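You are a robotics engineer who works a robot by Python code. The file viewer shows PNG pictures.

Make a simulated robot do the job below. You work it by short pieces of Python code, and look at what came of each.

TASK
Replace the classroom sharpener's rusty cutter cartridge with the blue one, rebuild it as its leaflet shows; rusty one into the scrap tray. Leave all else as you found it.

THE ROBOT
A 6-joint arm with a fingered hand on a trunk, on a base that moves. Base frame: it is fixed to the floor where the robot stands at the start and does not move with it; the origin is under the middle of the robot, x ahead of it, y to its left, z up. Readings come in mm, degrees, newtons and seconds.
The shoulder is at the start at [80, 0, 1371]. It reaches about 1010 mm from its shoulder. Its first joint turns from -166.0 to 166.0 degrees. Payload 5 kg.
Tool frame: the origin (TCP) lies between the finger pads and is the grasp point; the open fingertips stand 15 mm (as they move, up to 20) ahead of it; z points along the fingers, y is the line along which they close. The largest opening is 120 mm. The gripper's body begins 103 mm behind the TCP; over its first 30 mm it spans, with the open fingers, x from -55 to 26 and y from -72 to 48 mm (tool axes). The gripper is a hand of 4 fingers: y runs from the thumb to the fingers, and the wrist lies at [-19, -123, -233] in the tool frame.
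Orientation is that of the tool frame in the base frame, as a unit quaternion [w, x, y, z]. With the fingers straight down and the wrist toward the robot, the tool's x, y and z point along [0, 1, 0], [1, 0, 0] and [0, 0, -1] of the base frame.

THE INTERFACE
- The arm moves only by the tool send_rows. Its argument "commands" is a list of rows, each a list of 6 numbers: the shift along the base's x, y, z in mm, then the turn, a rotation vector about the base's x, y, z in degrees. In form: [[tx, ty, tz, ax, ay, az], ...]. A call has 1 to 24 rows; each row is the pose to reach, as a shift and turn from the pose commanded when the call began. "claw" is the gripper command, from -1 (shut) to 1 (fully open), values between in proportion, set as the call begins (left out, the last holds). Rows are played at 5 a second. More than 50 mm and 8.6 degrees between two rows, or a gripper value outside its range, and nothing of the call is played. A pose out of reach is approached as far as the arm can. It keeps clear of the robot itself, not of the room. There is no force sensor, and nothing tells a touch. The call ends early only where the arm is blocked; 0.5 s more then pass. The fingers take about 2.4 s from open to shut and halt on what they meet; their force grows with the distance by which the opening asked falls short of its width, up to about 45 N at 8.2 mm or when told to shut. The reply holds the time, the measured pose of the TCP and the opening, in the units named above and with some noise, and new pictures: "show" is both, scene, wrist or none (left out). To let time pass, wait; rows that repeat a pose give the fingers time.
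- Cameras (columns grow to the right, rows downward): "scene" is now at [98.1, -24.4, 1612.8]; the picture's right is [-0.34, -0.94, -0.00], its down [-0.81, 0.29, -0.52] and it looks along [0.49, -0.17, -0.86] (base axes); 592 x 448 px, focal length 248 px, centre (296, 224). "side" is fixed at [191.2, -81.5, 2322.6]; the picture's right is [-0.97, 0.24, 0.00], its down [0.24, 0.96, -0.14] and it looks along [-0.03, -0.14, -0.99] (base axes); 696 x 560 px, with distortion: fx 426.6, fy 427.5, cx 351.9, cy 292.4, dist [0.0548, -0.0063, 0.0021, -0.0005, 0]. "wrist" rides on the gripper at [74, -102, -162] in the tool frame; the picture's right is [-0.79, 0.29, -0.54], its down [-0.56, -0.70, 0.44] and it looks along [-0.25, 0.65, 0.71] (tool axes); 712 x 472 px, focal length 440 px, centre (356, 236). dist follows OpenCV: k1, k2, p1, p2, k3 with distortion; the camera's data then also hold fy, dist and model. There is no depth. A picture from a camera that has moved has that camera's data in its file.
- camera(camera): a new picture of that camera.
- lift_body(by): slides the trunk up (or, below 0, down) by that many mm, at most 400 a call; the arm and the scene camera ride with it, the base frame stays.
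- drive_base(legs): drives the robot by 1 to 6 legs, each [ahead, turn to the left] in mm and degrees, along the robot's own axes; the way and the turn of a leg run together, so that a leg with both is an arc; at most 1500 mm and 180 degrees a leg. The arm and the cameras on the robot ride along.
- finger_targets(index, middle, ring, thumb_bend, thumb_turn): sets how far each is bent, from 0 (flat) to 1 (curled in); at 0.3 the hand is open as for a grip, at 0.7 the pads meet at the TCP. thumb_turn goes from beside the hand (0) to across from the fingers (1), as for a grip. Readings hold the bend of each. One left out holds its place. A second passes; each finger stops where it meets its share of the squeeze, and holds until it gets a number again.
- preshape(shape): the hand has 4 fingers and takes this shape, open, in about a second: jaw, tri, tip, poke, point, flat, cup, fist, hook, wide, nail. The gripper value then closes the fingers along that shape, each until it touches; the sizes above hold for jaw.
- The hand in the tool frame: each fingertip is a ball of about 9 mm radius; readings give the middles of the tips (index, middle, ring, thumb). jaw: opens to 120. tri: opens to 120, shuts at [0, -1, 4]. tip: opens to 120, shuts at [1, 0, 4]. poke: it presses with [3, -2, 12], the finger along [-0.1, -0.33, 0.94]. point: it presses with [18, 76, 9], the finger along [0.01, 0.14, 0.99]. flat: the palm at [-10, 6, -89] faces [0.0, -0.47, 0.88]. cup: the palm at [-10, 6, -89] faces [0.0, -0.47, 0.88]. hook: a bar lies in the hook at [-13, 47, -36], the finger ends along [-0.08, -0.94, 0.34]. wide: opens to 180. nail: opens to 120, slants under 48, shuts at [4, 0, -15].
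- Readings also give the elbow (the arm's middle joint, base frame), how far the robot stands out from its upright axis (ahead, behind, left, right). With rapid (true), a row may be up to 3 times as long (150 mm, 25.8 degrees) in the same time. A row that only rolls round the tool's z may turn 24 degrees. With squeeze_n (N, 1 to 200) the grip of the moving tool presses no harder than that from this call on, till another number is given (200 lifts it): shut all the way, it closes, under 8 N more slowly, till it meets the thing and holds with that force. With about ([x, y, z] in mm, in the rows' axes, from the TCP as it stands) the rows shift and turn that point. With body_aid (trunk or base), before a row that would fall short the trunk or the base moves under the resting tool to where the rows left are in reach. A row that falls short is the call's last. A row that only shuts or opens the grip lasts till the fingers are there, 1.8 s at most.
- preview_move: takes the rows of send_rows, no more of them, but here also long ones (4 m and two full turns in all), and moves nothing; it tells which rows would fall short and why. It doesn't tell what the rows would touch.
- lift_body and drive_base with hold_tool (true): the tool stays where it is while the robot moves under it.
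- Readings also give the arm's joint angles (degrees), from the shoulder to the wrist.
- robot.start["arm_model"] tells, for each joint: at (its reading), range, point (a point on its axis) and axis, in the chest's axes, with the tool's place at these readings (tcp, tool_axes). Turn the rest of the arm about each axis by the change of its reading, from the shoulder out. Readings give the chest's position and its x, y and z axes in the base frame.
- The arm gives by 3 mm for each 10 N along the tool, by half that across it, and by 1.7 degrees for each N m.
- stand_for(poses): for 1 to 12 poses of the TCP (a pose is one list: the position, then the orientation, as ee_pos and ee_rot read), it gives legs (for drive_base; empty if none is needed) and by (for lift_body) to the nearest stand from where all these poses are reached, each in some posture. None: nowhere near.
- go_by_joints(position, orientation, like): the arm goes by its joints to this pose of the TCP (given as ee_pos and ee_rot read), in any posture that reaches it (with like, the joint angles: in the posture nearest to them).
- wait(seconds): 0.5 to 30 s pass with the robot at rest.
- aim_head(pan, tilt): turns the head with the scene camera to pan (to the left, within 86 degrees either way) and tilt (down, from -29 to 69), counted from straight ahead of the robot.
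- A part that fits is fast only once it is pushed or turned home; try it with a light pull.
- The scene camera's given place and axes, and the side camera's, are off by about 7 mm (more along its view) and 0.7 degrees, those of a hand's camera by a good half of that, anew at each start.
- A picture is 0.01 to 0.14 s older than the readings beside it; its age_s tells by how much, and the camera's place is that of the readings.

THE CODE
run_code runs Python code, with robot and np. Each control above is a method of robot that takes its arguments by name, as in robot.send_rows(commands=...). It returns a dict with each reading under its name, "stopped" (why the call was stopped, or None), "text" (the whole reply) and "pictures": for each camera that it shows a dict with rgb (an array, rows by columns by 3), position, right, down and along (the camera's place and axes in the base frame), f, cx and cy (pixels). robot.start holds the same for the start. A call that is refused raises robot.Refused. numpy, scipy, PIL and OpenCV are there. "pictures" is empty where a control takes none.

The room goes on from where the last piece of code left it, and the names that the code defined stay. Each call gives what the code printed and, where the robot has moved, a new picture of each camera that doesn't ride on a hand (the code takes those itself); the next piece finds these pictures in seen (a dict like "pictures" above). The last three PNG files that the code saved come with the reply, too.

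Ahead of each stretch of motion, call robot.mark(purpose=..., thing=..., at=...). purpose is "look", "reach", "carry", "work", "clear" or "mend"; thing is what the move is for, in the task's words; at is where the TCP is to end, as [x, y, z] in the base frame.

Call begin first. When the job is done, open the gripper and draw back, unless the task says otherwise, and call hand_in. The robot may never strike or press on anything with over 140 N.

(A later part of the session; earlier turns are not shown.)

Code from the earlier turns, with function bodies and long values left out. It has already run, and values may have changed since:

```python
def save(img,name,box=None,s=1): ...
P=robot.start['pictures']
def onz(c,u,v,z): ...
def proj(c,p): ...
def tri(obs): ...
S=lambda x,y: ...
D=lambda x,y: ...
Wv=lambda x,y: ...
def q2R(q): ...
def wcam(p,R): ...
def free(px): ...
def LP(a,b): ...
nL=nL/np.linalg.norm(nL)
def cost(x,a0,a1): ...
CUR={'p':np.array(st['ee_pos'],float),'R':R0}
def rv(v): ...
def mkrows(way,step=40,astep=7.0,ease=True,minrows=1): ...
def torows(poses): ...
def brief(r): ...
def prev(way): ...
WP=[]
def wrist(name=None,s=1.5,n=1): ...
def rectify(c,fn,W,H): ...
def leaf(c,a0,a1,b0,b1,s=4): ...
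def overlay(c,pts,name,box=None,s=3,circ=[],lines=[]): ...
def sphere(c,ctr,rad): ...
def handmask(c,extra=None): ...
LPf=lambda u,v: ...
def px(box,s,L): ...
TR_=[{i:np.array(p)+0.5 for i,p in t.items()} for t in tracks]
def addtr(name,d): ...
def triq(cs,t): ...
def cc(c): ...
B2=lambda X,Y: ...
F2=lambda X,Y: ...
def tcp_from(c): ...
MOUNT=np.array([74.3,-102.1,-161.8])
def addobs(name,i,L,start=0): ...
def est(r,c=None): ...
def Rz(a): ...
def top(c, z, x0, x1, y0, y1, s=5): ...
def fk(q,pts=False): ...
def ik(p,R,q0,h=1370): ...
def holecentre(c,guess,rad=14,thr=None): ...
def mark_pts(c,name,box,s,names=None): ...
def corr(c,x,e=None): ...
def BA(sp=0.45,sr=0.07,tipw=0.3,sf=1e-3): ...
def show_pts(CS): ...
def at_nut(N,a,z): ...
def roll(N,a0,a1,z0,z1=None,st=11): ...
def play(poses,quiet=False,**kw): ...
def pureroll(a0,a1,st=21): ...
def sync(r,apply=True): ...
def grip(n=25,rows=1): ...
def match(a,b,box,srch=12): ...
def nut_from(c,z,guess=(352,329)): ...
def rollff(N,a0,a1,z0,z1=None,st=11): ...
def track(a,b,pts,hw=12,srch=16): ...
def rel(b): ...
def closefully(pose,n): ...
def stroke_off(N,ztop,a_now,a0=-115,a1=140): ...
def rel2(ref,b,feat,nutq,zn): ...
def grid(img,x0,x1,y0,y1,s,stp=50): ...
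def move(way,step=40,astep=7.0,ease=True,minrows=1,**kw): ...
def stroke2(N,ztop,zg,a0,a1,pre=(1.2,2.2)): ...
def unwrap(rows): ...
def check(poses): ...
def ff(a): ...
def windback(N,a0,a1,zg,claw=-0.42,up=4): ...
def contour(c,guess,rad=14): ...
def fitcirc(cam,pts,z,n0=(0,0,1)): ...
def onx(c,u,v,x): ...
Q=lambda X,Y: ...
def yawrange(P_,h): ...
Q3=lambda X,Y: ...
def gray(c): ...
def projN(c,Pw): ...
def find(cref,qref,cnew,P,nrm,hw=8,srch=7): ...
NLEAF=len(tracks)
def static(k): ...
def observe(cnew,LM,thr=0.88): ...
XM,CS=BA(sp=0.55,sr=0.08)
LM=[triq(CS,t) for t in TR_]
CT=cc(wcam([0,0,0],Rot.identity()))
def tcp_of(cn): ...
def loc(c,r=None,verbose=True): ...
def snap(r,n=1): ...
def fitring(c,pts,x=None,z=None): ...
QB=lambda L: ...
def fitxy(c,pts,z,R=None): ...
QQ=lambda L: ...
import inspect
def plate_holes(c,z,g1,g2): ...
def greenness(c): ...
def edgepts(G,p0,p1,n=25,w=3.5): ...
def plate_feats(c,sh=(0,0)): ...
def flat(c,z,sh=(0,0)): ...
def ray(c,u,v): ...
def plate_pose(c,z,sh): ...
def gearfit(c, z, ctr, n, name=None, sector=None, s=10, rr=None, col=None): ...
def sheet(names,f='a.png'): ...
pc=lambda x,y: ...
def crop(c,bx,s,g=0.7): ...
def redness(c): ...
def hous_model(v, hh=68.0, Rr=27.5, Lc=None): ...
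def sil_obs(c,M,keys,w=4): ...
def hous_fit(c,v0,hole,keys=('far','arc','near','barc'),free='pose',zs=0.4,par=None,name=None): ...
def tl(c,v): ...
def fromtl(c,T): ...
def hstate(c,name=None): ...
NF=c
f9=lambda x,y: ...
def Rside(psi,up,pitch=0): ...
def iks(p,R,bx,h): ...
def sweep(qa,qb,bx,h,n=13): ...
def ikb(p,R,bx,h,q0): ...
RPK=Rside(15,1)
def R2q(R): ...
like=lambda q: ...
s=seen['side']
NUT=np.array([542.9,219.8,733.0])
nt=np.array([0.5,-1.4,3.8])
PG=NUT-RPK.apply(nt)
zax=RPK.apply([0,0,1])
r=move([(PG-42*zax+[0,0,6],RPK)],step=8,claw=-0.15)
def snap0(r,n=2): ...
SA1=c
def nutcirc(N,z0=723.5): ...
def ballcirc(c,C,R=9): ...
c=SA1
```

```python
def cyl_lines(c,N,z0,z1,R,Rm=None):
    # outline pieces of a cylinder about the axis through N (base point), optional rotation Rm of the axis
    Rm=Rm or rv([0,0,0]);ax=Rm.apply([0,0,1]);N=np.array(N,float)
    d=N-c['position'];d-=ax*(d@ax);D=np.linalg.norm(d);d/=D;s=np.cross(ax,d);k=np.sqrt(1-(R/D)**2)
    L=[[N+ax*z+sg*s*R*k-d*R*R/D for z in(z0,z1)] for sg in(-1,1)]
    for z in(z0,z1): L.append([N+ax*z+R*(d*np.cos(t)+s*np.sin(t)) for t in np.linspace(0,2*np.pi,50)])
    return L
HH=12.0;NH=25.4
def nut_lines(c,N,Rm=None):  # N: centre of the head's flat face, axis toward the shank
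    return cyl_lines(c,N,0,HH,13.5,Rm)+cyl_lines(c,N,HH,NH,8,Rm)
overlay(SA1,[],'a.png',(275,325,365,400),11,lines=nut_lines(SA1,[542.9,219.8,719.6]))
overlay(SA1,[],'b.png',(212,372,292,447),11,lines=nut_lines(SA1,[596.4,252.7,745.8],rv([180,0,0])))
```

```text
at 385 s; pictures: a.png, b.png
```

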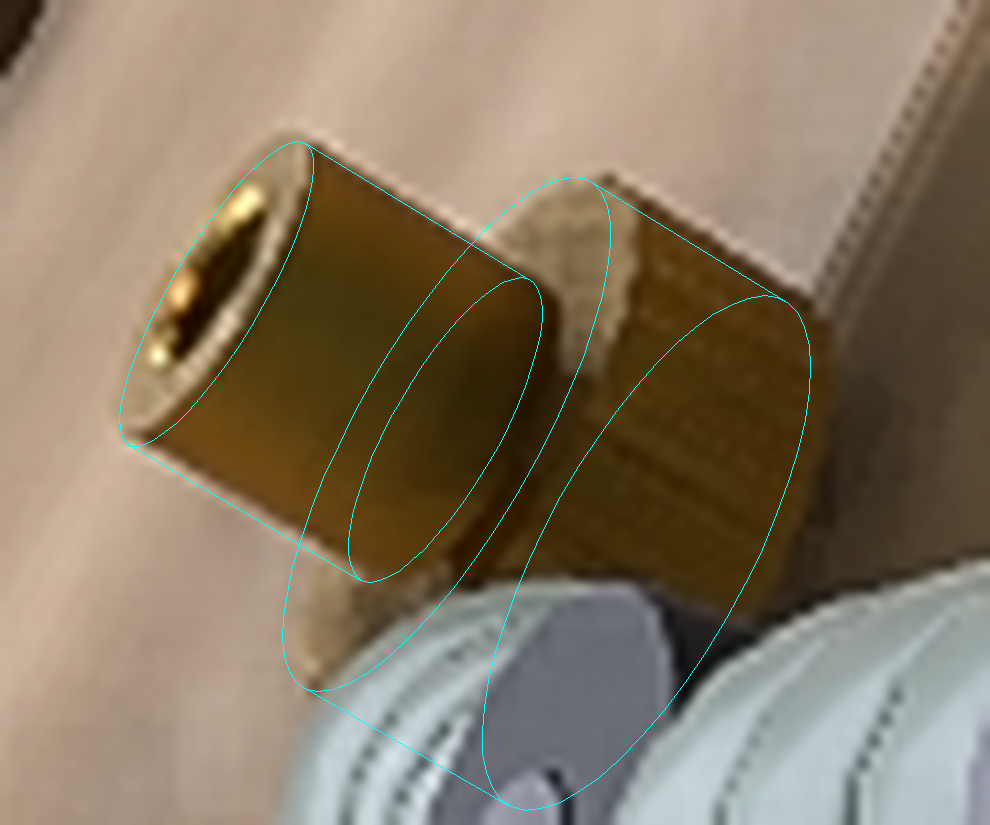

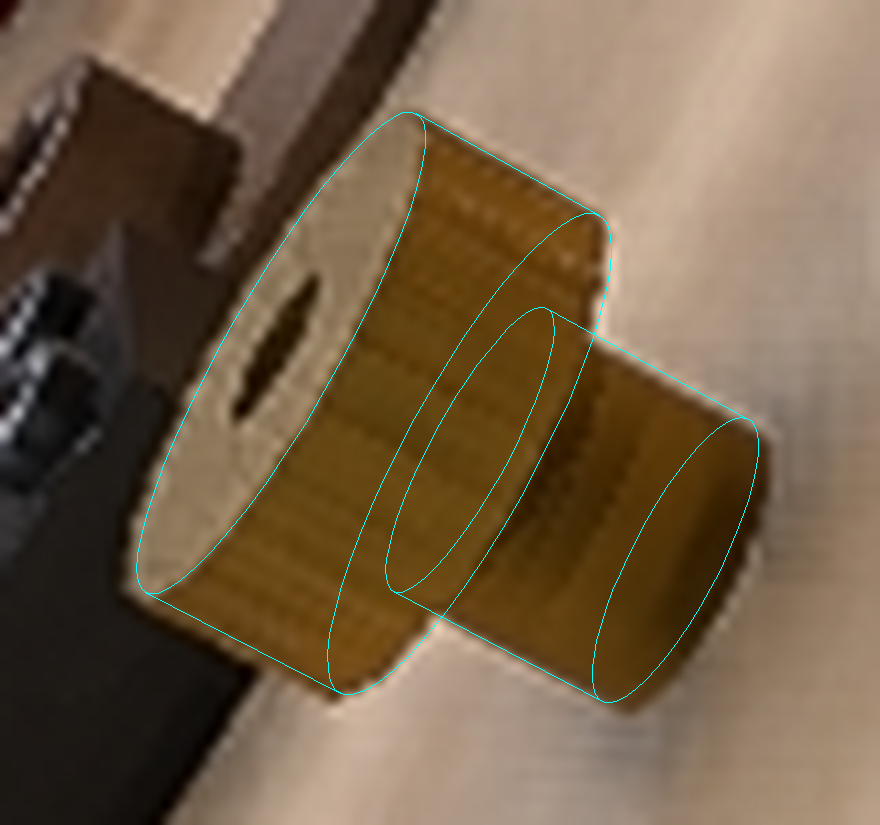

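```python
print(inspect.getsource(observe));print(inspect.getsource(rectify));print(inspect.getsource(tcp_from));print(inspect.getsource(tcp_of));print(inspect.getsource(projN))
print(type(LM),len(LM));P=np.array(list(LM.values()));print(P.round().astype(int).tolist())
print({k:(v if k!='rgb' else 0) for k,v in CT.items()})
```

```text
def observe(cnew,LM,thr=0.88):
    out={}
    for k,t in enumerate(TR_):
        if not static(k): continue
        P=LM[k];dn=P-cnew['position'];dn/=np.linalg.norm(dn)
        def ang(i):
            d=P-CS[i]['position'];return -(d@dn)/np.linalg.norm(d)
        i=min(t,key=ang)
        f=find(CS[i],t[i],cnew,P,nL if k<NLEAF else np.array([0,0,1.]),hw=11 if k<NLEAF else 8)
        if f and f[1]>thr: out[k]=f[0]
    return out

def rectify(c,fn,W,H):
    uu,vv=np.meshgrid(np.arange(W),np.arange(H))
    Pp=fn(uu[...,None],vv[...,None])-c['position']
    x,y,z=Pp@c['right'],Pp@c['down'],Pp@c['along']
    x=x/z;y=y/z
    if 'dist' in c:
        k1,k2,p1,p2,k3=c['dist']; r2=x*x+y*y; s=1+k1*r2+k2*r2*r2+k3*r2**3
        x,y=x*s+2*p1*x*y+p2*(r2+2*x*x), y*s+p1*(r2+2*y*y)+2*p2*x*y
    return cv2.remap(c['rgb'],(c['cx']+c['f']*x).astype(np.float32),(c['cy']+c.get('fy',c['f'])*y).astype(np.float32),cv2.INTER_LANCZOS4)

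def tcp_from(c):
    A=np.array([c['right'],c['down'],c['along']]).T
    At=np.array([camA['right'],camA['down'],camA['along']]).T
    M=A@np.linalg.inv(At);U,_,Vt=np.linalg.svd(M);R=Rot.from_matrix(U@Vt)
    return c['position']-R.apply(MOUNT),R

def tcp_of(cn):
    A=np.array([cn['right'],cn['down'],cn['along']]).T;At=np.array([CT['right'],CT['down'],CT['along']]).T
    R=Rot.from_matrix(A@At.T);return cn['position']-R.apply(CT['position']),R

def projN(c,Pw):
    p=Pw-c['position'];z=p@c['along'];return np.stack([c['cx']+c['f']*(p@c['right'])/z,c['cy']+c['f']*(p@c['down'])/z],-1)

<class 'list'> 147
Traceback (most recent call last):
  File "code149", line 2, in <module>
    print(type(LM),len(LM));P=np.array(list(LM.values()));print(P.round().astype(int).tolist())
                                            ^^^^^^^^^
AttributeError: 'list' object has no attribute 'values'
at 385 s; pictures: none, as the robot has not moved
```

```python
print(NLEAF,nL,len(CS))
P=np.array(LM);print(P[:NLEAF].min(0),P[:NLEAF].max(0));print(P[NLEAF:].round().astype(int).tolist())
print({k:(v if k!='rgb' else 0) for k,v in CT.items()},MOUNT)
print([ (np.array(c_['position']).round().tolist()) for c_ in CS])
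try:
    ob=observe(SA1,LM,0.75);print(len(ob))
    for k in ob: print(k,LM[k].round(),(ob[k]-proj(SA1,LM[k])).round(1))
except Exception as e: print(e)
```

```text
81 [-0.87443848  0.06816853  0.48032323] 14
[ 868.40652218 -301.4147543   755.68086996] [987.13593587  37.32003959 945.80664608]
[[811, 87, 744], [826, 85, 744], [842, 83, 744], [858, 80, 745], [808, 71, 744], [824, 69, 744], [839, 66, 745], [855, 64, 745], [842, 7, 732], [841, 0, 733], [815, 10, 731], [813, 3, 732], [833, -85, 732], [832, -92, 733], [808, -81, 728], [806, -89, 729], [812, 10, 723], [811, 2, 723], [805, -82, 722], [803, -89, 723], [669, -155, 743], [683, -163, 743], [697, -171, 742], [711, -179, 743], [661, -168, 743], [675, -177, 743], [689, -184, 743], [703, -193, 742], [633, -194, 733], [620, -179, 724], [648, -181, 724], [624, -131, 796], [624, -93, 797], [568, -130, 798], [766, -62, 743], [756, -50, 743], [771, -160, 745], [788, -162, 744], [804, -164, 744], [821, -166, 743], [735, -25, 743], [745, -38, 744], [722, -36, 744], [732, -48, 744], [742, -60, 745], [752, -72, 745], [597, -74, 828], [598, -41, 811], [590, 3, 815], [585, 3, 803], [602, 6, 815], [603, -1, 814], [732, 128, 742], [747, 106, 725], [714, 110, 724], [601, 43, 814], [602, 43, 778], [602, 21, 789], [607, 30, 790], [590, 17, 791], [601, -5, 790], [586, -15, 789], [611, -20, 789], [601, -43, 789], [589, -23, 787], [603, -43, 793]]
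{'right': array([-0.79020206,  0.28488537, -0.54260578]), 'down': array([-0.55892254, -0.69816463,  0.44740558]), 'along': array([-0.25136886,  0.65681541,  0.71091998]), 'position': array([  72.6679047 , -101.53143544, -162.96278435]), 'f': np.float64(439.49999103620536), 'cx': 356.0, 'cy': 236.0} [  74.3 -102.1 -161.8]
[[340.0, -328.0, 1134.0], [652.0, -240.0, 1131.0], [611.0, -47.0, 1066.0], [483.0, -61.0, 1076.0], [500.0, 3.0, 1020.0], [543.0, -187.0, 992.0], [497.0, 2.0, 992.0], [499.0, 2.0, 990.0], [502.0, 76.0, 1004.0], [502.0, 77.0, 956.0], [503.0, 79.0, 1054.0], [495.0, -33.0, 1016.0], [495.0, -35.0, 1016.0], [499.0, 29.0, 972.0]]
55
0 [ 985. -212.  946.] [1.8 0.3]
1 [987. -71. 928.] [2.3 0.6]
3 [977. -70. 911.] [2.  0.5]
5 [ 967. -190.  911.] [1.9 0.4]
6 [ 965. -209.  911.] [1.6 0.3]
7 [969. -49. 893.] [1.7 0.5]
8 [967. -69. 893.] [2.2 0.5]
10 [ 955. -108.  877.] [1.8 0.5]
11 [ 952. -128.  877.] [1.9 0.4]
12 [ 951. -148.  877.] [1.8 0.4]
13 [ 949. -168.  877.] [2.1 0.3]
14 [ 947. -188.  877.] [1.6 0.4]
15 [951. -27. 859.] [2.1 0.7]
16 [949. -47. 859.] [2.  0.8]
17 [947. -67. 859.] [2.1 0.4]
18 [947. -86. 859.] [1.5 0.6]
19 [ 942. -127.  859.] [2.  0.4]
20 [ 941. -147.  859.] [1.9 0.2]
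21 [ 938. -167.  859.] [1.9 0.4]
22 [ 937. -187.  859.] [1.8 0.2]
23 [941. -26. 842.] [2.2 0.7]
24 [939. -46. 841.] [2.  0.7]
25 [938. -66. 842.] [1.7 0.5]
26 [936. -86. 842.] [2.  0.5]
27 [ 934. -106.  842.] [1.9 0.4]
28 [ 932. -126.  842.] [1.9 0.3]
29 [ 931. -146.  842.] [2.  0.4]
30 [ 929. -166.  842.] [2.  0.1]
31 [931. -26. 824.] [2.1 0.7]
32 [926. -85. 825.] [2.2 0.3]
33 [ 925. -105.  825.] [2.  0.4]
34 [ 923. -125.  825.] [1.8 0.4]
36 [923.  -5. 807.] [2.2 0.8]
37 [922. -25. 808.] [2.  0.7]
38 [920. -45. 808.] [2.1 0.6]
39 [918. -65. 808.] [2.  0.6]
40 [916. -85. 808.] [2.  0.4]
41 [ 915. -104.  808.] [2.1 0.3]
42 [ 913. -124.  808.] [1.8 0.5]
45 [916.  16. 790.] [2.  0.5]
46 [914.  -4. 790.] [2.2 0.7]
47 [912. -24. 791.] [2.  0.6]
48 [911. -44. 790.] [2.  0.5]
49 [908. -64. 790.] [1.8 0.1]
57 [908.  37. 773.] [1.9 0.7]
58 [906.  17. 773.] [2.3 0.7]
59 [902. -23. 773.] [2.1 0.4]
60 [900. -43. 773.] [2.3 0.4]
61 [899. -63. 773.] [ 2.7 -4.3]
70 [896.  18. 756.] [2.4 0.4]
71 [894.  -2. 756.] [2.1 0.7]
72 [892. -22. 756.] [2.1 0.5]
91 [815.  10. 731.] [5.8 3.3]
97 [812.  10. 723.] [2.7 0.1]
135 [714. 110. 724.] [1.8 4.2]
at 385 s; pictures: none, as the robot has not moved
```

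```python
import time;t0=time.time()
def yawof(c):
    p,R=tcp_from(c);x=R.apply([1,0,0]);z=R.apply([0,0,1]);return round(np.degrees(np.arctan2(-x[0],x[1]))),round(np.degrees(np.arccos(-z[2])))
print([(i,)+yawof(w) for i,w in enumerate(WP) if abs(yawof(w)[0])>8 or yawof(w)[1]>8])
print([yawof(w) for w in CS])
OBS={}
for i,w in enumerate(WP):
    y=yawof(w)
    if abs(y[0])>8 or y[1]>8 or i%4==0:
        o=observe(cc(w),LM,0.85)
        if len(o)>=4: OBS[i]=o
    if time.time()-t0>100: print('cut',i);break
print([(i,yawof(WP[i])[0],len(o)) for i,o in OBS.items()],time.time()-t0)
```

```text
[(0, 24, 20), (1, 5, 18), (10, 15, 0), (11, 100, 0), (12, 100, 0), (13, -115, 0), (14, -45, 0), (15, 15, 0), (16, 85, 1), (17, 150, 1), (18, 150, 0), (19, -115, 0), (20, -45, 0), (21, 15, 0), (22, 85, 1), (23, 140, 1), (24, 140, 1), (25, -116, 0), (26, -45, 1), (27, 15, 0), (28, 85, 0), (29, 140, 1), (30, -115, 0), (31, 139, 1), (32, -115, 0), (33, 140, 0), (34, -115, 0), (35, 140, 0), (39, -103, 0), (40, -104, 0), (41, 160, 1), (42, -104, 0), (43, 160, 0), (44, -104, 0), (45, 160, 1), (46, -104, 0), (47, 160, 0), (48, -104, 0), (49, 160, 0), (50, -104, 0), (51, 35, 0), (52, 95, 0), (53, 160, 0), (158, 162, 90), (159, 140, 90)]
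[(0, 0), (24, 20), (5, 18), (0, 1), (-2, 0), (100, 0), (-3, 1), (-2, 0), (0, 0), (0, 0), (0, 0), (0, 0), (0, 0), (0, 0)]
[(0, 24, 75), (1, 5, 63), (4, -2, 86), (8, -2, 73), (10, 15, 53), (11, 100, 10), (12, 100, 10), (14, -45, 27), (15, 15, 55), (16, 85, 5), (20, -45, 28), (21, 15, 50), (22, 85, 5), (26, -45, 28), (27, 15, 53), (28, 85, 5), (51, 35, 5), (60, 0, 57), (68, 0, 82), (72, 0, 57), (80, 0, 49), (84, 0, 49), (92, 0, 51), (96, -5, 27), (100, 0, 49), (108, 0, 26), (112, 0, 61), (116, -5, 26), (120, 0, 57), (128, 2, 62), (136, 0, 52), (140, 0, 44), (148, -1, 57), (156, 0, 4), (158, 162, 11), (159, 140, 51)] 4.56238317489624
at 385 s; pictures: none, as the robot has not moved
```

```python
from scipy.sparse import lil_matrix
pics=[];obs=[]
for i,o in OBS.items():
    pics.append(WP[i])
    for k,q in o.items(): obs.append((len(pics)-1,k,q))
idx={i:n for n,i in enumerate(OBS)}
def addpic(i):
    if i not in idx: pics.append(WP[i]);idx[i]=len(pics)-1
    return idx[i]
n0=len(pics)
for j,w in enumerate(CS): pics.append(w)
for k,t in enumerate(TR_):
    if static(k):
        for j,q in t.items(): obs.append((n0+j,k,np.array(q)))
LM2=[np.array(p) for p in LM]
def addpt(P0,L):
    LM2.append(np.array(P0,float))
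    for i,q in L: obs.append((addpic(i),len(LM2)-1,np.array(q,float)))
    return len(LM2)-1
kF=addpt([542.9,219.8,746],[(157,f9(535,452)),(159,(275+217/11,325+290/11))])
k2=addpt([596.4,252.7,746],[(152,(245.62,292.99)),(157,holecentre(NF,(206.3,293.5))[0]),(159,(212+277/11,372+347/11))])
kS=addpt([601.5,42.8,812],[(140,(170+347/4,230+400/4)),(131,(120+182/3.5,200+227/3.5)),(130,pc(172,115)),(122,pc(397,228)),(159,(270+226/6,641/6))])
ks=sorted({k for _,k,_ in obs});kix={k:n for n,k in enumerate(ks)}
byp={}
for n,(i,k,q) in enumerate(obs): byp.setdefault(i,[]).append((kix[k],q))
NP=len(pics);NL=len(ks)
def res(x):
    xm=np.r_[x[:6],0];E=x[6:6+6*NP].reshape(NP,6);Lk=x[6+6*NP:].reshape(NL,3);out=[]
    for i in range(NP):
        if i not in byp: continue
        cn=corr(pics[i],xm,E[i]);kk=[a for a,_ in byp[i]];Q=np.array([b for _,b in byp[i]])
        e=(projN(cn,Lk[kk])-Q)/0.4;out.append((e/np.sqrt(np.sqrt(1+(e*e).sum(1,keepdims=True)/4))).ravel())
    out+=[(E[:,:3]/0.55).ravel(),(E[:,3:]/0.08).ravel(),x[:3]/[3,3,5],x[3:6]/0.4,((Lk-L0)/30).ravel()]
    return np.concatenate(out)
L0=np.array([LM2[k] for k in ks]);x0=np.r_[XM[:6],np.zeros(6*NP),L0.ravel()]
m=len(res(x0));S=lil_matrix((m,len(x0)),dtype=int);r_=0
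for i in range(NP):
    for a,_ in byp.get(i,[]):
        S[r_:r_+2,:6]=1;S[r_:r_+2,6+6*i:12+6*i]=1;S[r_:r_+2,6+6*NP+3*a:9+6*NP+3*a]=1;r_+=2
for off in(0,3):
    for i in range(NP):
        for j in range(3): S[r_,6+6*i+off+j]=1;r_+=1
for j in range(6): S[r_,j]=1;r_+=1
for j in range(3*NL): S[r_,6+6*NP+j]=1;r_+=1
from scipy.optimize._numdiff import approx_derivative,group_columns
grp=group_columns(S);x=x0.copy()
for it in range(12):
    J=approx_derivative(res,x,sparsity=(S,grp),abs_step=1e-4,method='2-point').tocsr();H=(J.T@J).toarray();rr=res(x)
    x=x-np.linalg.solve(H,J.T@rr)
print('cost',(res(x0)**2).sum().round(),(res(x)**2).sum().round(),m)
C=np.linalg.inv(H);print('XM',x[:6].round(2),'sd',np.sqrt(np.diag(C)[:6]).round(2))
Lk=x[6+6*NP:].reshape(NL,3);print('leaflet shift',(Lk-L0)[[kix[k] for k in ks if k<NLEAF]].mean(0).round(2),'others',np.median((Lk-L0)[[kix[k] for k in ks if NLEAF<=k<147]],0).round(2))
print([Lk[kix[k]].round(1) for k in(kF,k2,kS)]);E=x[6:6+6*NP].reshape(NP,6);print(E[idx[159]].round(2),E[idx[158]].round(2),E.std(0).round(2))
XM2=np.r_[x[:6],0]
c2_=corr(WP[159],XM2);print([proj(c2_,SA1['tips'][k]).round(1) for k in(0,3)],[proj(SA1,SA1['tips'][k]).round(1) for k in(0,3)])
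```

```text
cost 22096.0 2121.0 5234
XM [-0.   -1.43 -0.41 -0.03  0.09 -0.  ] sd [0.32 0.31 0.35 0.04 0.03 0.03]
leaflet shift [ 1.32  1.01 -1.33] others [ 0.66  0.93 -1.43]
[array([541.9, 220.6, 747.1]), array([596.8, 253.9, 747.5]), array([601.7,  44.6, 813. ])]
[-0.5   0.24 -0.22 -0.02 -0.03 -0.04] [-0.1  -0.04  0.23 -0.02 -0.04 -0.03] [0.56 0.52 0.76 0.05 0.09 0.06]
[array([369.2, 281.1]), array([327.3, 402.8])] [array([365.4, 279.6]), array([322.8, 401. ])]
at 385 s; pictures: none, as the robot has not moved
```

```python
def cam2(c,r=None):   # same picture with the newly fitted mount
    raw=c if 'tcp' not in c else None
    return corr(raw,XM2)
PG=np.array([538.4,216.4,732.5])
r=move([(PG-20*zax,RPK),(PG,RPK)],step=9)
c=snap0(r,3);SA2=c
overlay(c,[],'a.png',(290,240,420,420),6,lines=[ballcirc(c,c['tips'][0]),ballcirc(c,c['tips'][3])]+nut_lines(c,[542.9,219.8,718.8]))
save(crop(c,(290,240,420,420),6,0.8),'b.png')
```

```text
t 386.1 pos [539.1, 216.8, 731.9] rotvs R0 [ 75.7 -58.1 -58.1] w 50.1 stop None
wrist pic 160 [357.  273.7 805.8]
tcp [539.49 217.07 731.76] err [ 1.09  0.67 -0.74] rot err [ 0.08 -0.04  0.01] joints [-51.6, 5.5, 0.0, 54.0, -98.6, -75.9, -148.4]
index [553.8 185.3 731.9] thumb [533.8 253.2 732.4]
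at 386 s; pictures: scene, side, a.png, b.png
```

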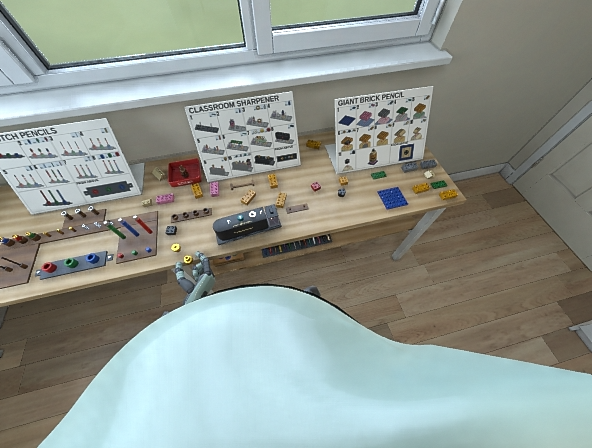

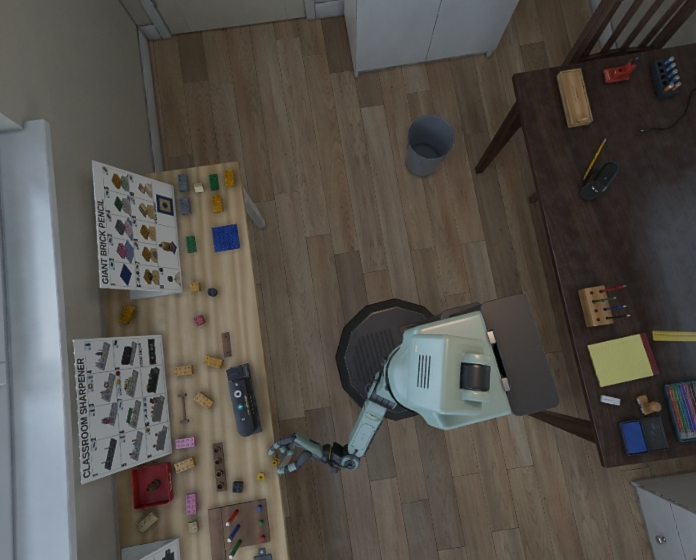

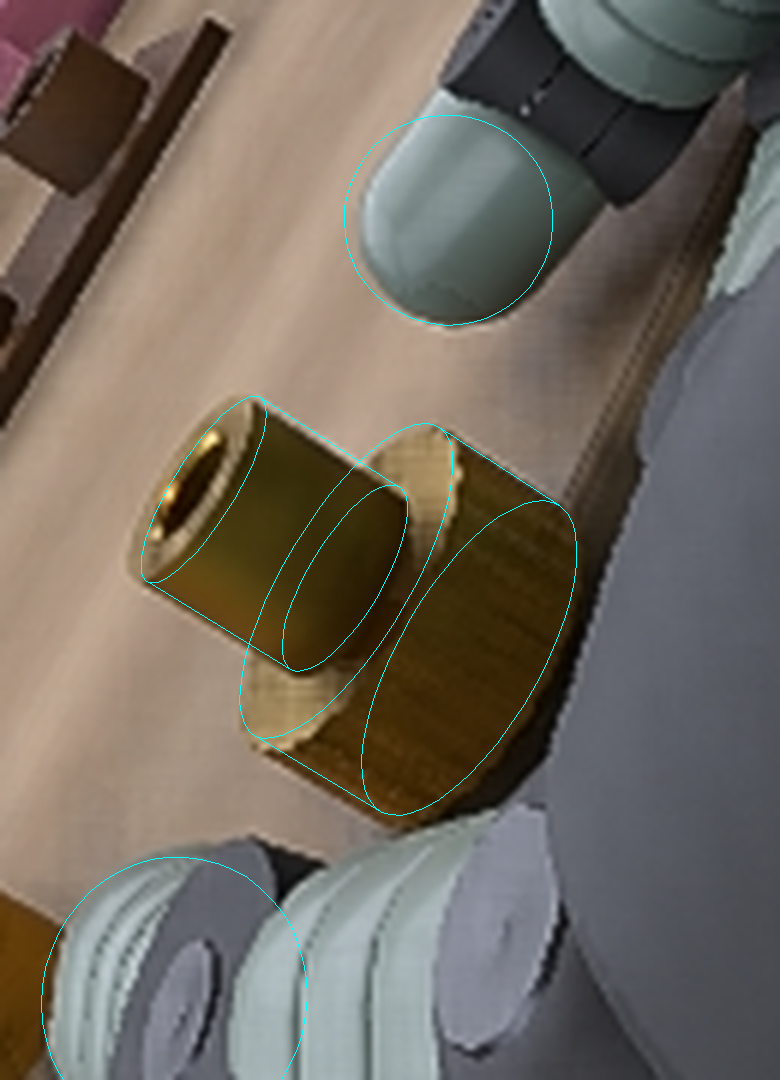

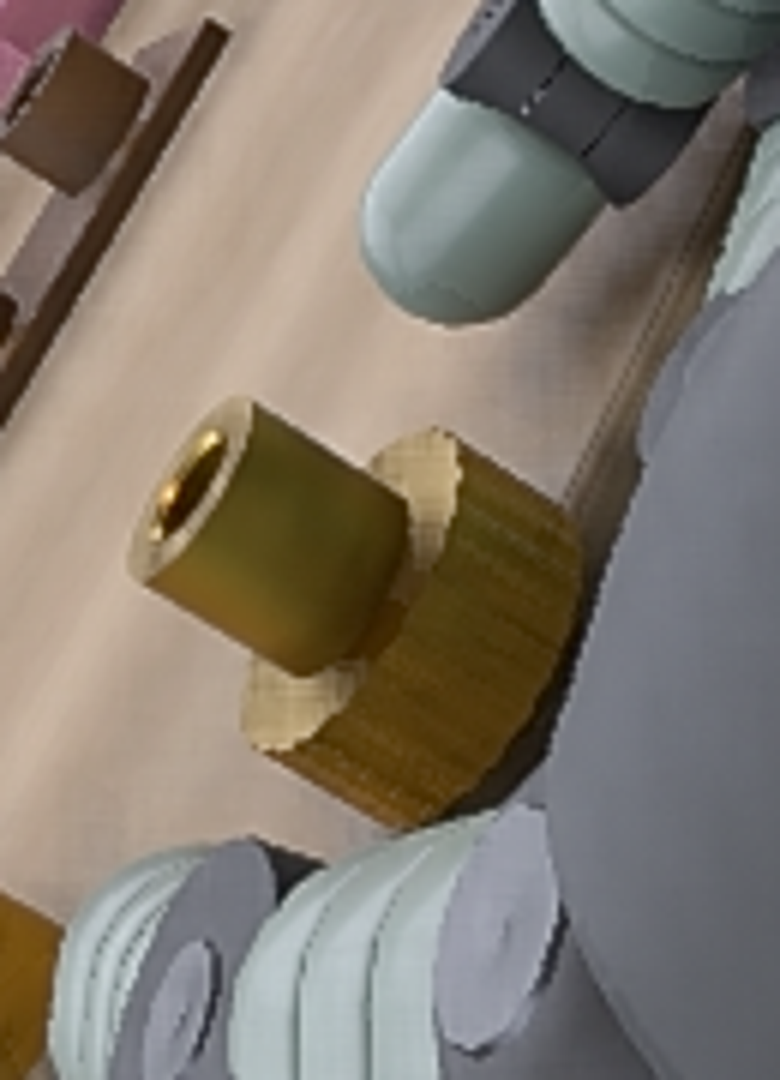

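```python
def tri_(L):
    A=np.zeros((3,3));b=np.zeros(3)
    for cq,q in L:
        o,d=ray(cq,*q);M=np.eye(3)-np.outer(d,d);A+=M;b+=M@o
    P=np.linalg.solve(A,b);return P,[(proj(cq,P)-q).round(1).tolist() for cq,q in L]
qs={157:f9(535,452),159:(275+217/11,325+290/11),160:(290+191/6,240+487/6)}
for nm,xm in(('old',XM),('new',XM2)):
    P,e=tri_([(corr(WP[i],xm),q) for i,q in qs.items()]);cq=corr(WP[160],xm);p,R=tcp_from(WP[160])
    P2=onz(cq,*qs[160],P[2]);o,d=ray(cq,*qs[160]);P2=o+d*((P-o)@d)
    # rim points of the head: nearest point of upper and lower rim
    hz=[]
    for q in[(290+385/6,240+640/6),(290+535/6,240+700/6)]:
        o,d=ray(cq,*q);w=o[:2]-P2[:2];a=d[:2]@d[:2];b=w@d[:2];t=(-b-np.sqrt(b*b-a*(w@w-13.8**2)))/a;hz.append((o+d*t)[2].round(1))
    o,d=ray(cq,290+455/6,240+229/6);tip=p+R.apply(r['fingertips'][0]);vis=o+d*((tip-o)@d)
    print(nm,P.round(1),e,'in this view',P2.round(1),'tool',R.inv().apply(P2-p).round(1),'rims z',hz,'tcp',p.round(1),'index read',tip.round(1),'visual',vis.round(1))
print(r['fingertips'])
```

```text
old [543.6 219.4 744.9] [[-1.5, -1.2], [-0.1, 0.1], [0.8, -1.9]] in this view [543.8 220.3 744.8] tool [13.2 -1.9  4.6] rims z [np.float64(730.5), np.float64(718.0)] tcp [539.9 217.3 731.6] index read [554.2 185.6 731.8] visual [554.1 186.  730.9]
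new [542.2 220.9 747.4] [[0.2, -0.1], [-0.6, 0.9], [0.7, -0.9]] in this view [542.3 221.4 747.4] tool [15.7 -3.3  3.5] rims z [np.float64(733.3), np.float64(720.9)] tcp [539.9 217.3 731.6] index read [554.2 185.6 731.8] visual [555.  186.4 732.8]
[[0.2, 34.4, 5.6], [-11.1, -4.1, -54.5], [-32.9, -7.7, -64.9], [0.6, -36.4, 3.9]]
at 386 s; pictures: none, as the robot has not moved
```

```python
r=move([(CUR['p']-0.7*zax+[0,0,-3.0],RPK)],step=2,minrows=2)
c=snap0(r,2);SA3=c;print(r['fingertips'])
assert 727.3<c['tcp'][2]<730.0
r=play([(CUR['p'].copy(),CUR['R'])],claw=-1,squeeze_n=7)
print(r['fingertips'],r['gripper_width'])
c=snap0(r,1);SB0=c
bx_=(290,260,410,400)
save(np.concatenate([crop(SA3,bx_,6,0.8),crop(SB0,bx_,6,0.8)],1),'a.png')
```

```text
t 386.8 pos [537.7, 215.1, 729.6] rotvs R0 [ 75.7 -58.1 -58.1] w 50.1 stop None
wrist pic 161 [355.2 271.7 803.4]
tcp [537.96 215.28 729.54] err [ 0.23 -0.94  0.04] rot err [ 0.11 -0.09  0.01] joints [-51.7, 5.6, 0.0, 53.3, -98.7, -76.0, -147.8]
index [552.3 183.5 729.7] thumb [532.3 251.4 730.2]
[[0.2, 34.4, 5.6], [-11.1, -4.1, -54.5], [-32.9, -7.7, -64.9], [0.6, -36.4, 3.9]]
t 388.7 pos [537.7, 215.0, 729.5] rotvs R0 [ 75.7 -58.1 -58.1] w 23.5 stop None
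[[0.5, 18.8, 5.1], [-10.6, -5.0, -62.0], [-33.2, -8.5, -72.5], [0.1, -23.0, 2.9]] 23.5
wrist pic 162 [355.3 271.7 803.4]
tcp [537.97 215.19 729.41] err [ 0.24 -1.03 -0.09] rot err [ 0.11 -0.07 -0.  ] joints [-51.7, 5.6, 0.0, 53.3, -98.6, -76.0, -147.9]
index [547.8 198.3 729.9] thumb [534.8 238.2 729.6]
at 389 s; pictures: scene, side, a.png
```

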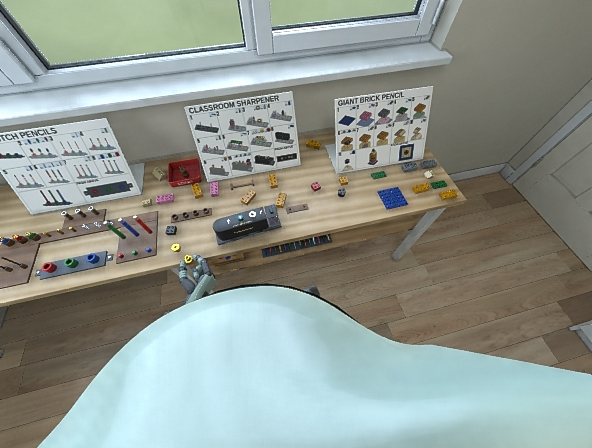

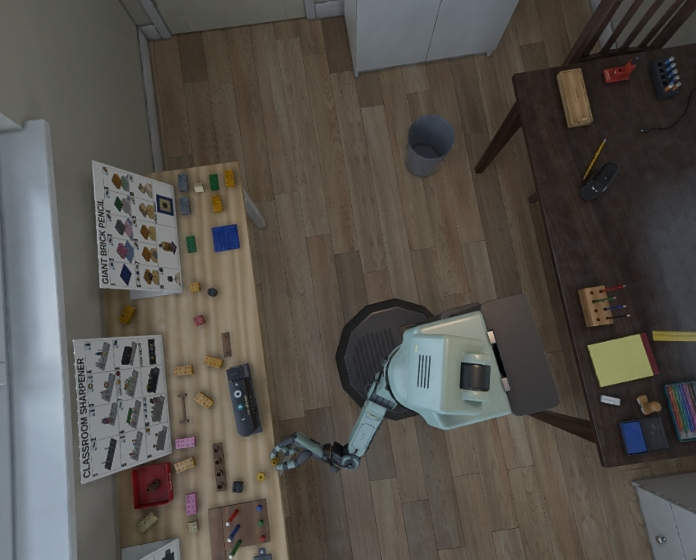

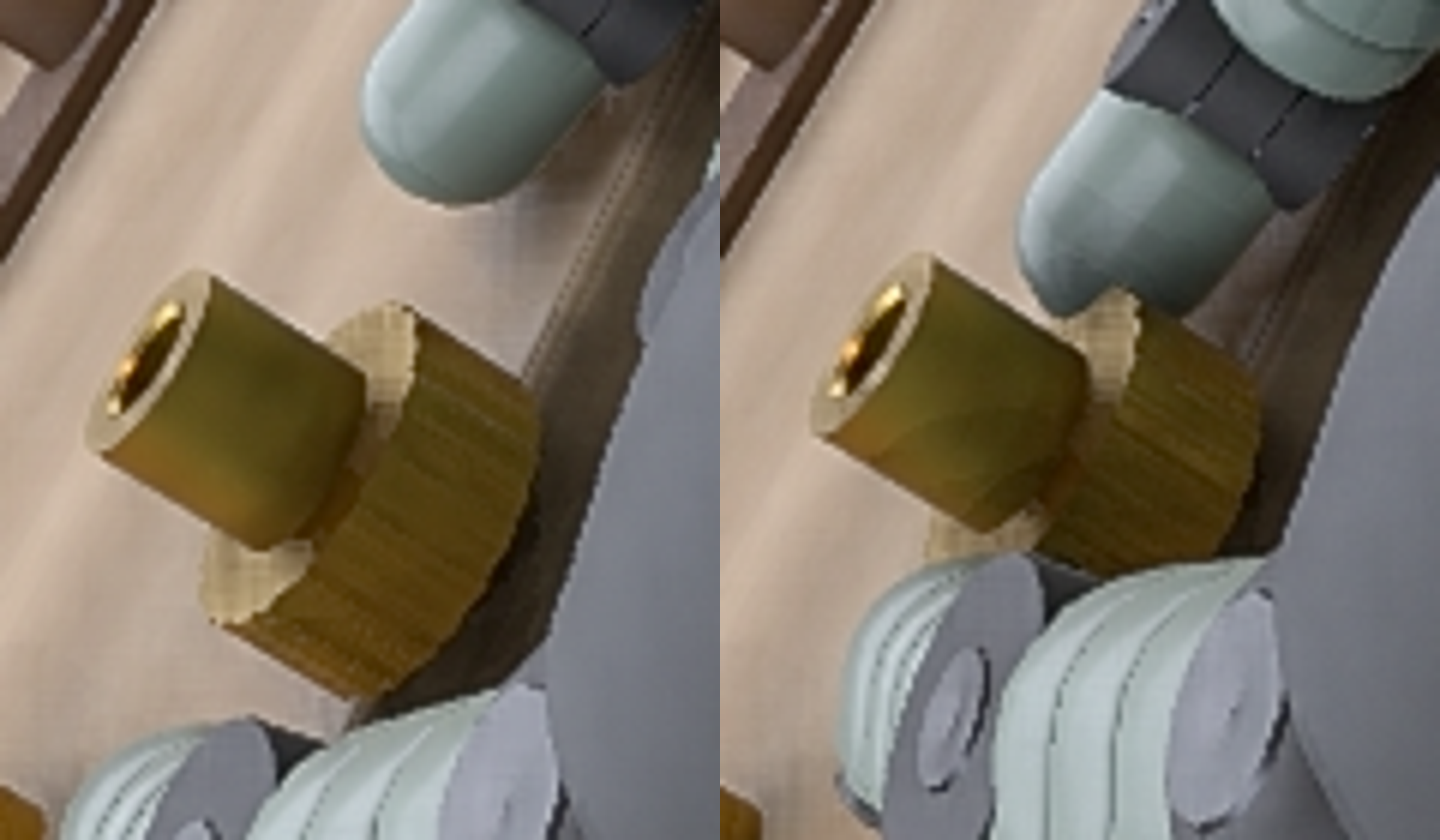

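```python
r=move([(CUR['p']+[3,0,2],RPK),(CUR['p']+[9,0,3.5],RPK)],step=3)
c=snap0(r,1);SB1=c;print(r['fingertips'],r['gripper_width'])
NBX=[(302,300,332,336),(345,320,372,348)]
print([match(SB0,c,b,8) for b in NBX])
save(np.concatenate([crop(SB0,bx_,6,0.8),crop(SB1,bx_,6,0.8)],1),'a.png')
```

```text
t 389.9 pos [546.6, 216.3, 731.8] rotvs R0 [ 75.7 -58.1 -58. ] w 23.5 stop None
wrist pic 163 [363.9 272.7 806.9]
tcp [546.71 216.29 732.34] err [-0.01  0.07 -0.66] rot err [ 0.02 -0.07  0.05] joints [-50.8, 6.2, 0.0, 53.3, -99.0, -75.1, -148.2]
index [556.5 199.5 732.8] thumb [543.5 239.3 732.4]
[[0.5, 18.8, 5.1], [-11.8, -4.7, -69.0], [-32.6, -6.3, -78.3], [0.1, -23.0, 2.9]] 23.5
[(array([0.17, 0.36], dtype=float32), 0.97), (array([0.02, 0.2 ], dtype=float32), 0.95)]
at 390 s; pictures: scene, side, a.png
```

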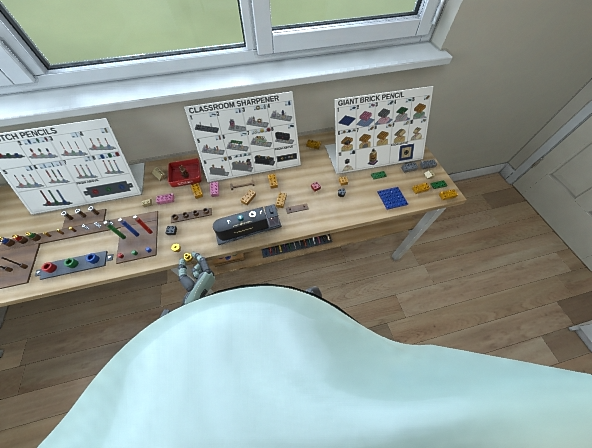

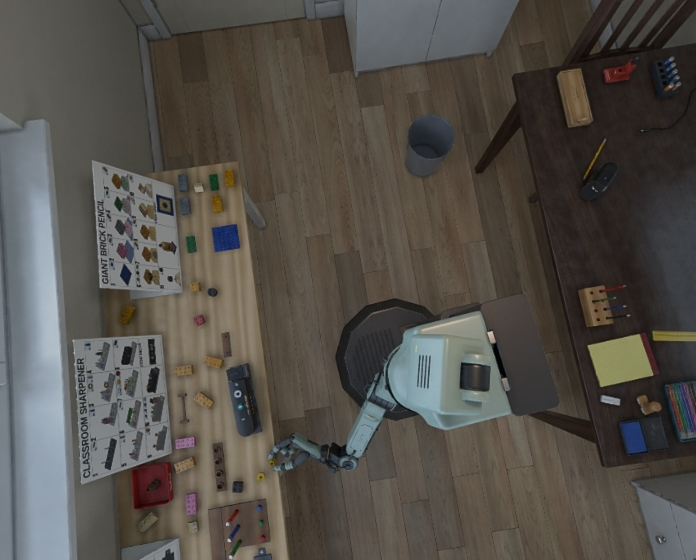

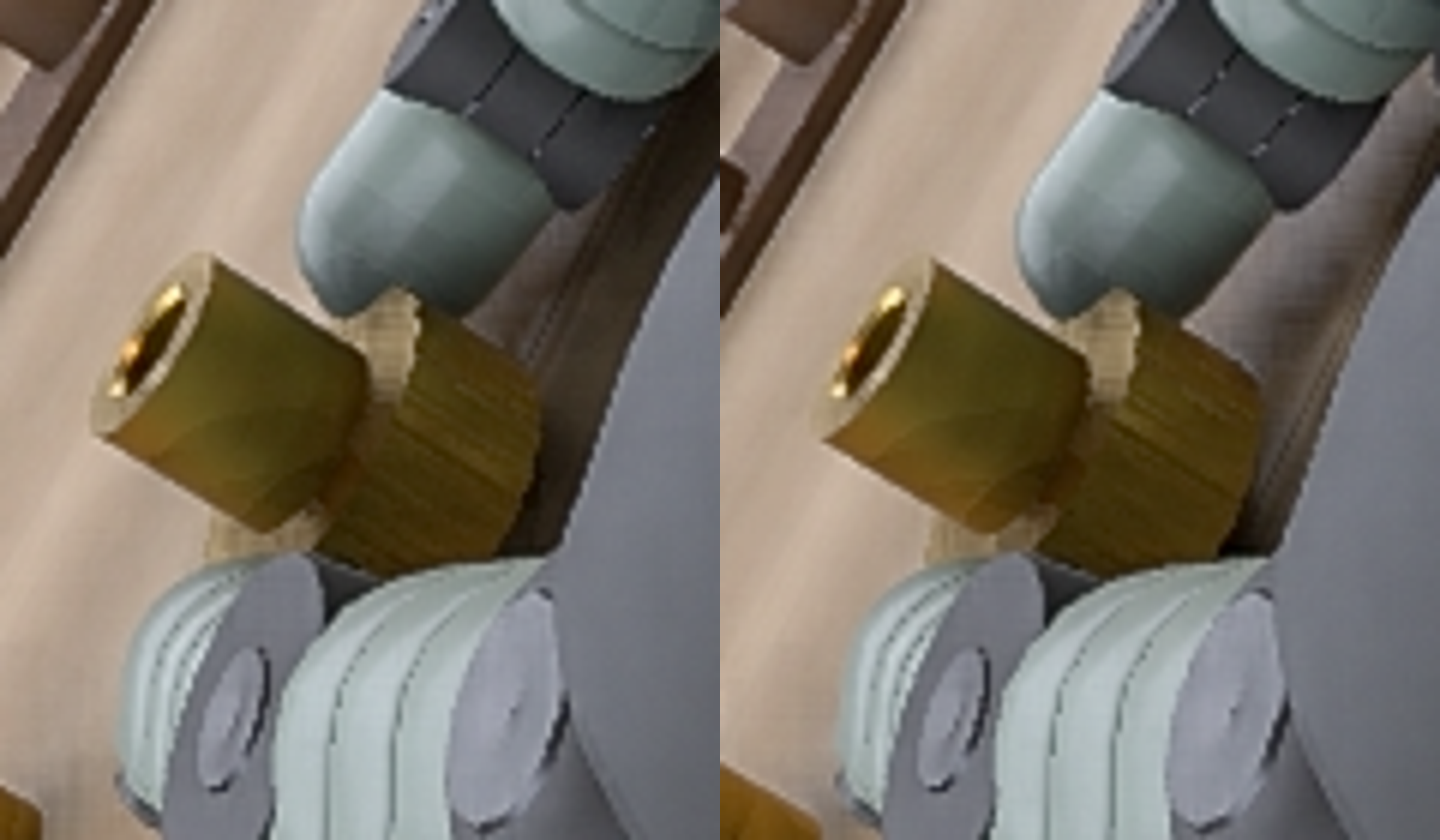

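```python
HS=np.array([[0.5,19,5,9],[3,30,-15,12],[8,50,-45,13],[18,58,-95,15],[-12,-5,-69,9],[-8,28,-42,13],[-8,58,-95,15],[-33,-6,-78,9],[-36,28,-46,13],[-43,52,-98,17],
 [0,-23,3,9],[0,-30,-20,12],[0,-40,-50,14],[0,-45,-85,26],[-40,-55,-118,18],[12,-55,-118,18],[-40,30,-118,18],[12,30,-118,18],[-19,-60,-160,48],[-19,-123,-233,55],[74,-102,-162,25],[14,-2,4,14]],float)
BOX=[((538,-900,690),(1000,900,721)),((566,-135,721),(636,115,736)),((573,-132,736),(629,103,804)),((588,-57,804),(615,15,816)),((583,240,721),(611,268,748)),((640,335,721),(720,480,870))]
def clear(p,M):
    W=p+HS[:,:3]@M.T;best=(1e9,)
    for b,(lo,hi) in enumerate(BOX):
        d=np.linalg.norm(np.maximum(np.maximum(np.array(lo)-W,W-np.array(hi)),0),axis=1)-HS[:,3]
        if d.min()<best[0]: best=(round(d.min()),b,int(d.argmin()))
    return best
bx=-14;h=1320
qnow=np.delete(r['joint angles'],2)
pA=np.array([562,212,815.]);qA=ikb(pA,RPK,bx-2,h,qnow);print(qA.round())
print([clear(CUR['p']+(pA-CUR['p'])*t,RPK.as_matrix()) for t in np.linspace(0,1,6)])
RPL=Rside(-15,-1)
for pB in([590,-76,885],[590,-76,915]):
    qB=ikb(pB,RPL,bx-2,h,[26,-10,108,-97,48,10]);print(qB.round())
    for t in np.linspace(0,1,11):
        p,M=fk(qA+(qB-qA)*t);p=p+[bx,0,h];print(p.round(),clear(p,M),end='; ')
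    print()
for psi in(-25,-15,-5,5):
    R_=Rside(psi,-1);print(psi,ikb([598,-76,826],R_,bx-2,h,qB).round(),clear(np.array([598,-76,826.]),R_.as_matrix()))
```

```text
[ -49.    0.   76.  -95.  -71. -166.]
[(3, 0, 1), (12, 0, 8), (11, 0, 8), (19, 0, 8), (32, 0, 8), (46, 0, 8)]
[ 27. -12. 106. -94.  49.   7.]
[561. 212. 815.] (47, 0, 8); [593. 186. 828.] (12, 2, 2); [618. 153. 842.] (-10, 2, 2); [637. 116. 854.] (-15, 2, 3); [650.  77. 864.] (-17, 2, 9); [656.  39. 872.] (-18, 2, 16); [656.   4. 878.] (-18, 2, 17); [650. -25. 881.] (-15, 2, 3); [637. -49. 884.] (-5, 3, 3); [617. -66. 885.] (27, 2, 3); [589. -76. 885.] (45, 3, 21); 
[ 27. -11. 111. -99.  50.  13.]
[561. 212. 815.] (47, 0, 8); [594. 187. 834.] (15, 2, 2); [619. 154. 854.] (-2, 2, 6); [638. 117. 872.] (-15, 2, 3); [651.  78. 887.] (-17, 2, 16); [657.  40. 899.] (-18, 2, 17); [658.   5. 908.] (-13, 2, 3); [651. -24. 914.] (-3, 3, 3); [638. -48. 917.] (16, 3, 3); [618. -65. 917.] (51, 3, 3); [590. -76. 915.] (74, 3, 21); 
-25 [ 18. -13.  98. -81.  31. -10.] (-6, 2, 21)
-15 [ 26. -10.  95. -86.  48.  -6.] (-6, 2, 21)
-5 [ 32.  -5.  90. -88.  64.  -5.] (-6, 2, 21)
5 [ 35.   1.  84. -89.  77.  -5.] (-6, 2, 21)
at 390 s; pictures: none, as the robot has not moved
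```

```python
h=1425
for zA,zB in((890,945),(900,960),(915,960)):
    pA=np.array([560,212,zA]);qA=ikb(pA,RPK,bx-2,h,qnow);pB=[590,-76,zB];qB=ikb(pB,RPL,bx-2,h,[26,-10,108,-97,48,10]);print(qA.round(),qB.round())
    print([clear(*(lambda pm:(pm[0]+[bx,0,h],pm[1]))(fk(qA+(qB-qA)*t)))[0] for t in np.linspace(0,1,15)])
for z in(900,860,826,815): print(z,ikb([598,-76,z],RPL,bx-2,h,qB).round())
```

```text
[ -49.    2.   69.  -97.  -72. -160.] [ 27. -11.  98. -88.  49.  -3.]
[87, 58, 29, 6, -11, -17, -13, -7, -5, -4, 7, 27, 53, 84, 103]
[ -49.    1.   72.  -96.  -72. -162.] [ 27. -11. 101. -90.  49.  -0.]
[92, 62, 33, 11, -2, 0, 8, 7, 8, 15, 28, 46, 70, 99, 118]
[ -49.    0.   75.  -95.  -71. -165.] [ 27. -11. 101. -90.  49.  -0.]
[101, 70, 42, 22, 13, 15, 21, 18, 19, 25, 35, 51, 73, 100, 118]
900 [ 26.  -9.  88. -81.  49. -13.]
860 [ 26.  -7.  79. -75.  50. -22.]
826 [ 26.  -4.  71. -70.  52. -30.]
815 [ 26.  -3.  68. -69.  53. -33.]
at 390 s; pictures: none, as the robot has not moved
```

```python
fl=np.array([0,0.6018,0.7987])
for pA,ro,pB in(([550,205,950],25,[570,-76,985]),([550,205,935],15,[560,-76,975]),([550,205,915],0,[550,-76,975])):
    RA_=RPK*rv(fl*ro);qA=ikb(pA,RA_,bx-2,h,qnow);qB=ikb(pB,RPL,bx-2,h,[26,-10,108,-97,48,10]);print(qA.round(),qB.round())
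    print([clear(*(lambda pm:(pm[0]+[bx,0,h],pm[1]))(fk(qA+(qB-qA)*t)))[0] for t in np.linspace(0,1,15)])
```

```text
[ -50.   -1.   80.  -94.  -72. -143.] [ 29. -14. 108. -93.  51.   5.]
[109, 80, 59, 47, 46, 51, 51, 50, 54, 61, 73, 89, 110, 135, 143]
[ -50.   -1.   79.  -94.  -72. -152.] [ 30. -15. 107. -91.  52.   2.]
[107, 76, 51, 34, 28, 32, 34, 32, 35, 44, 57, 76, 101, 128, 135]
[ -49.   -2.   77.  -95.  -72. -165.] [ 31. -16. 108. -91.  53.   2.]
[102, 77, 50, 31, 21, 21, 27, 25, 28, 38, 53, 75, 101, 129, 137]
at 390 s; pictures: none, as the robot has not moved
```

```python
robot.mark(purpose='mend',thing='dropped thumb nut',at=[598,-76,845])
r=robot.lift_body(by=105);print(r['stopped'],r['ee_pos'],r['chest position'])
CUR['p']=CUR['p']+[0,0,105];sync(r)
c=wrist(None);mm=[match(SB1,c,b,8) for b in NBX];print(mm,r['gripper_width'])
assert r['gripper_width']>21
RA_=RPK*rv(fl*25)
r=move([([550,205,950],RA_)],step=25,astep=6)
c=snap0(r,1);SB2=c;print([match(SB1,c,b,8) for b in NBX],r['gripper_width'])
save(np.concatenate([crop(SB1,bx_,6,0.8),crop(SB2,bx_,6,0.8)],1),'a.png')
```

```text
None [546.5, 216.0, 838.3] [-16.3, 0.6, 1423.8]
sync [546.25 216.19 838.2 ] was [546.72 216.22 838.  ] spread [0.13 0.25 0.47]
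wrist pic 164 [364.2 272.6 911.4]
[(array([0.32, 0.17], dtype=float32), 0.59), (array([-0.04,  0.13], dtype=float32), 0.94)] 23.5
t 393.3 pos [549.5, 206.1, 950.1] rotvs R0 [100.8 -54.9 -66.7] w 23.5 stop None
wrist pic 165 [ 355.3  233.9 1010.2]
tcp [549.52 205.78 950.2 ] err [-0.48  0.78  0.2 ] rot err [ 0.04 -0.15  0.13] joints [-49.9, -0.6, 0.0, 79.5, -93.8, -72.1, -143.3]
index [559.7 189.8 945.6] thumb [545.6 226.9 958.8]
[None, (array([-0.03, -0.23], dtype=float32), 0.93)] 23.5
at 393 s; pictures: scene, side, a.png
```

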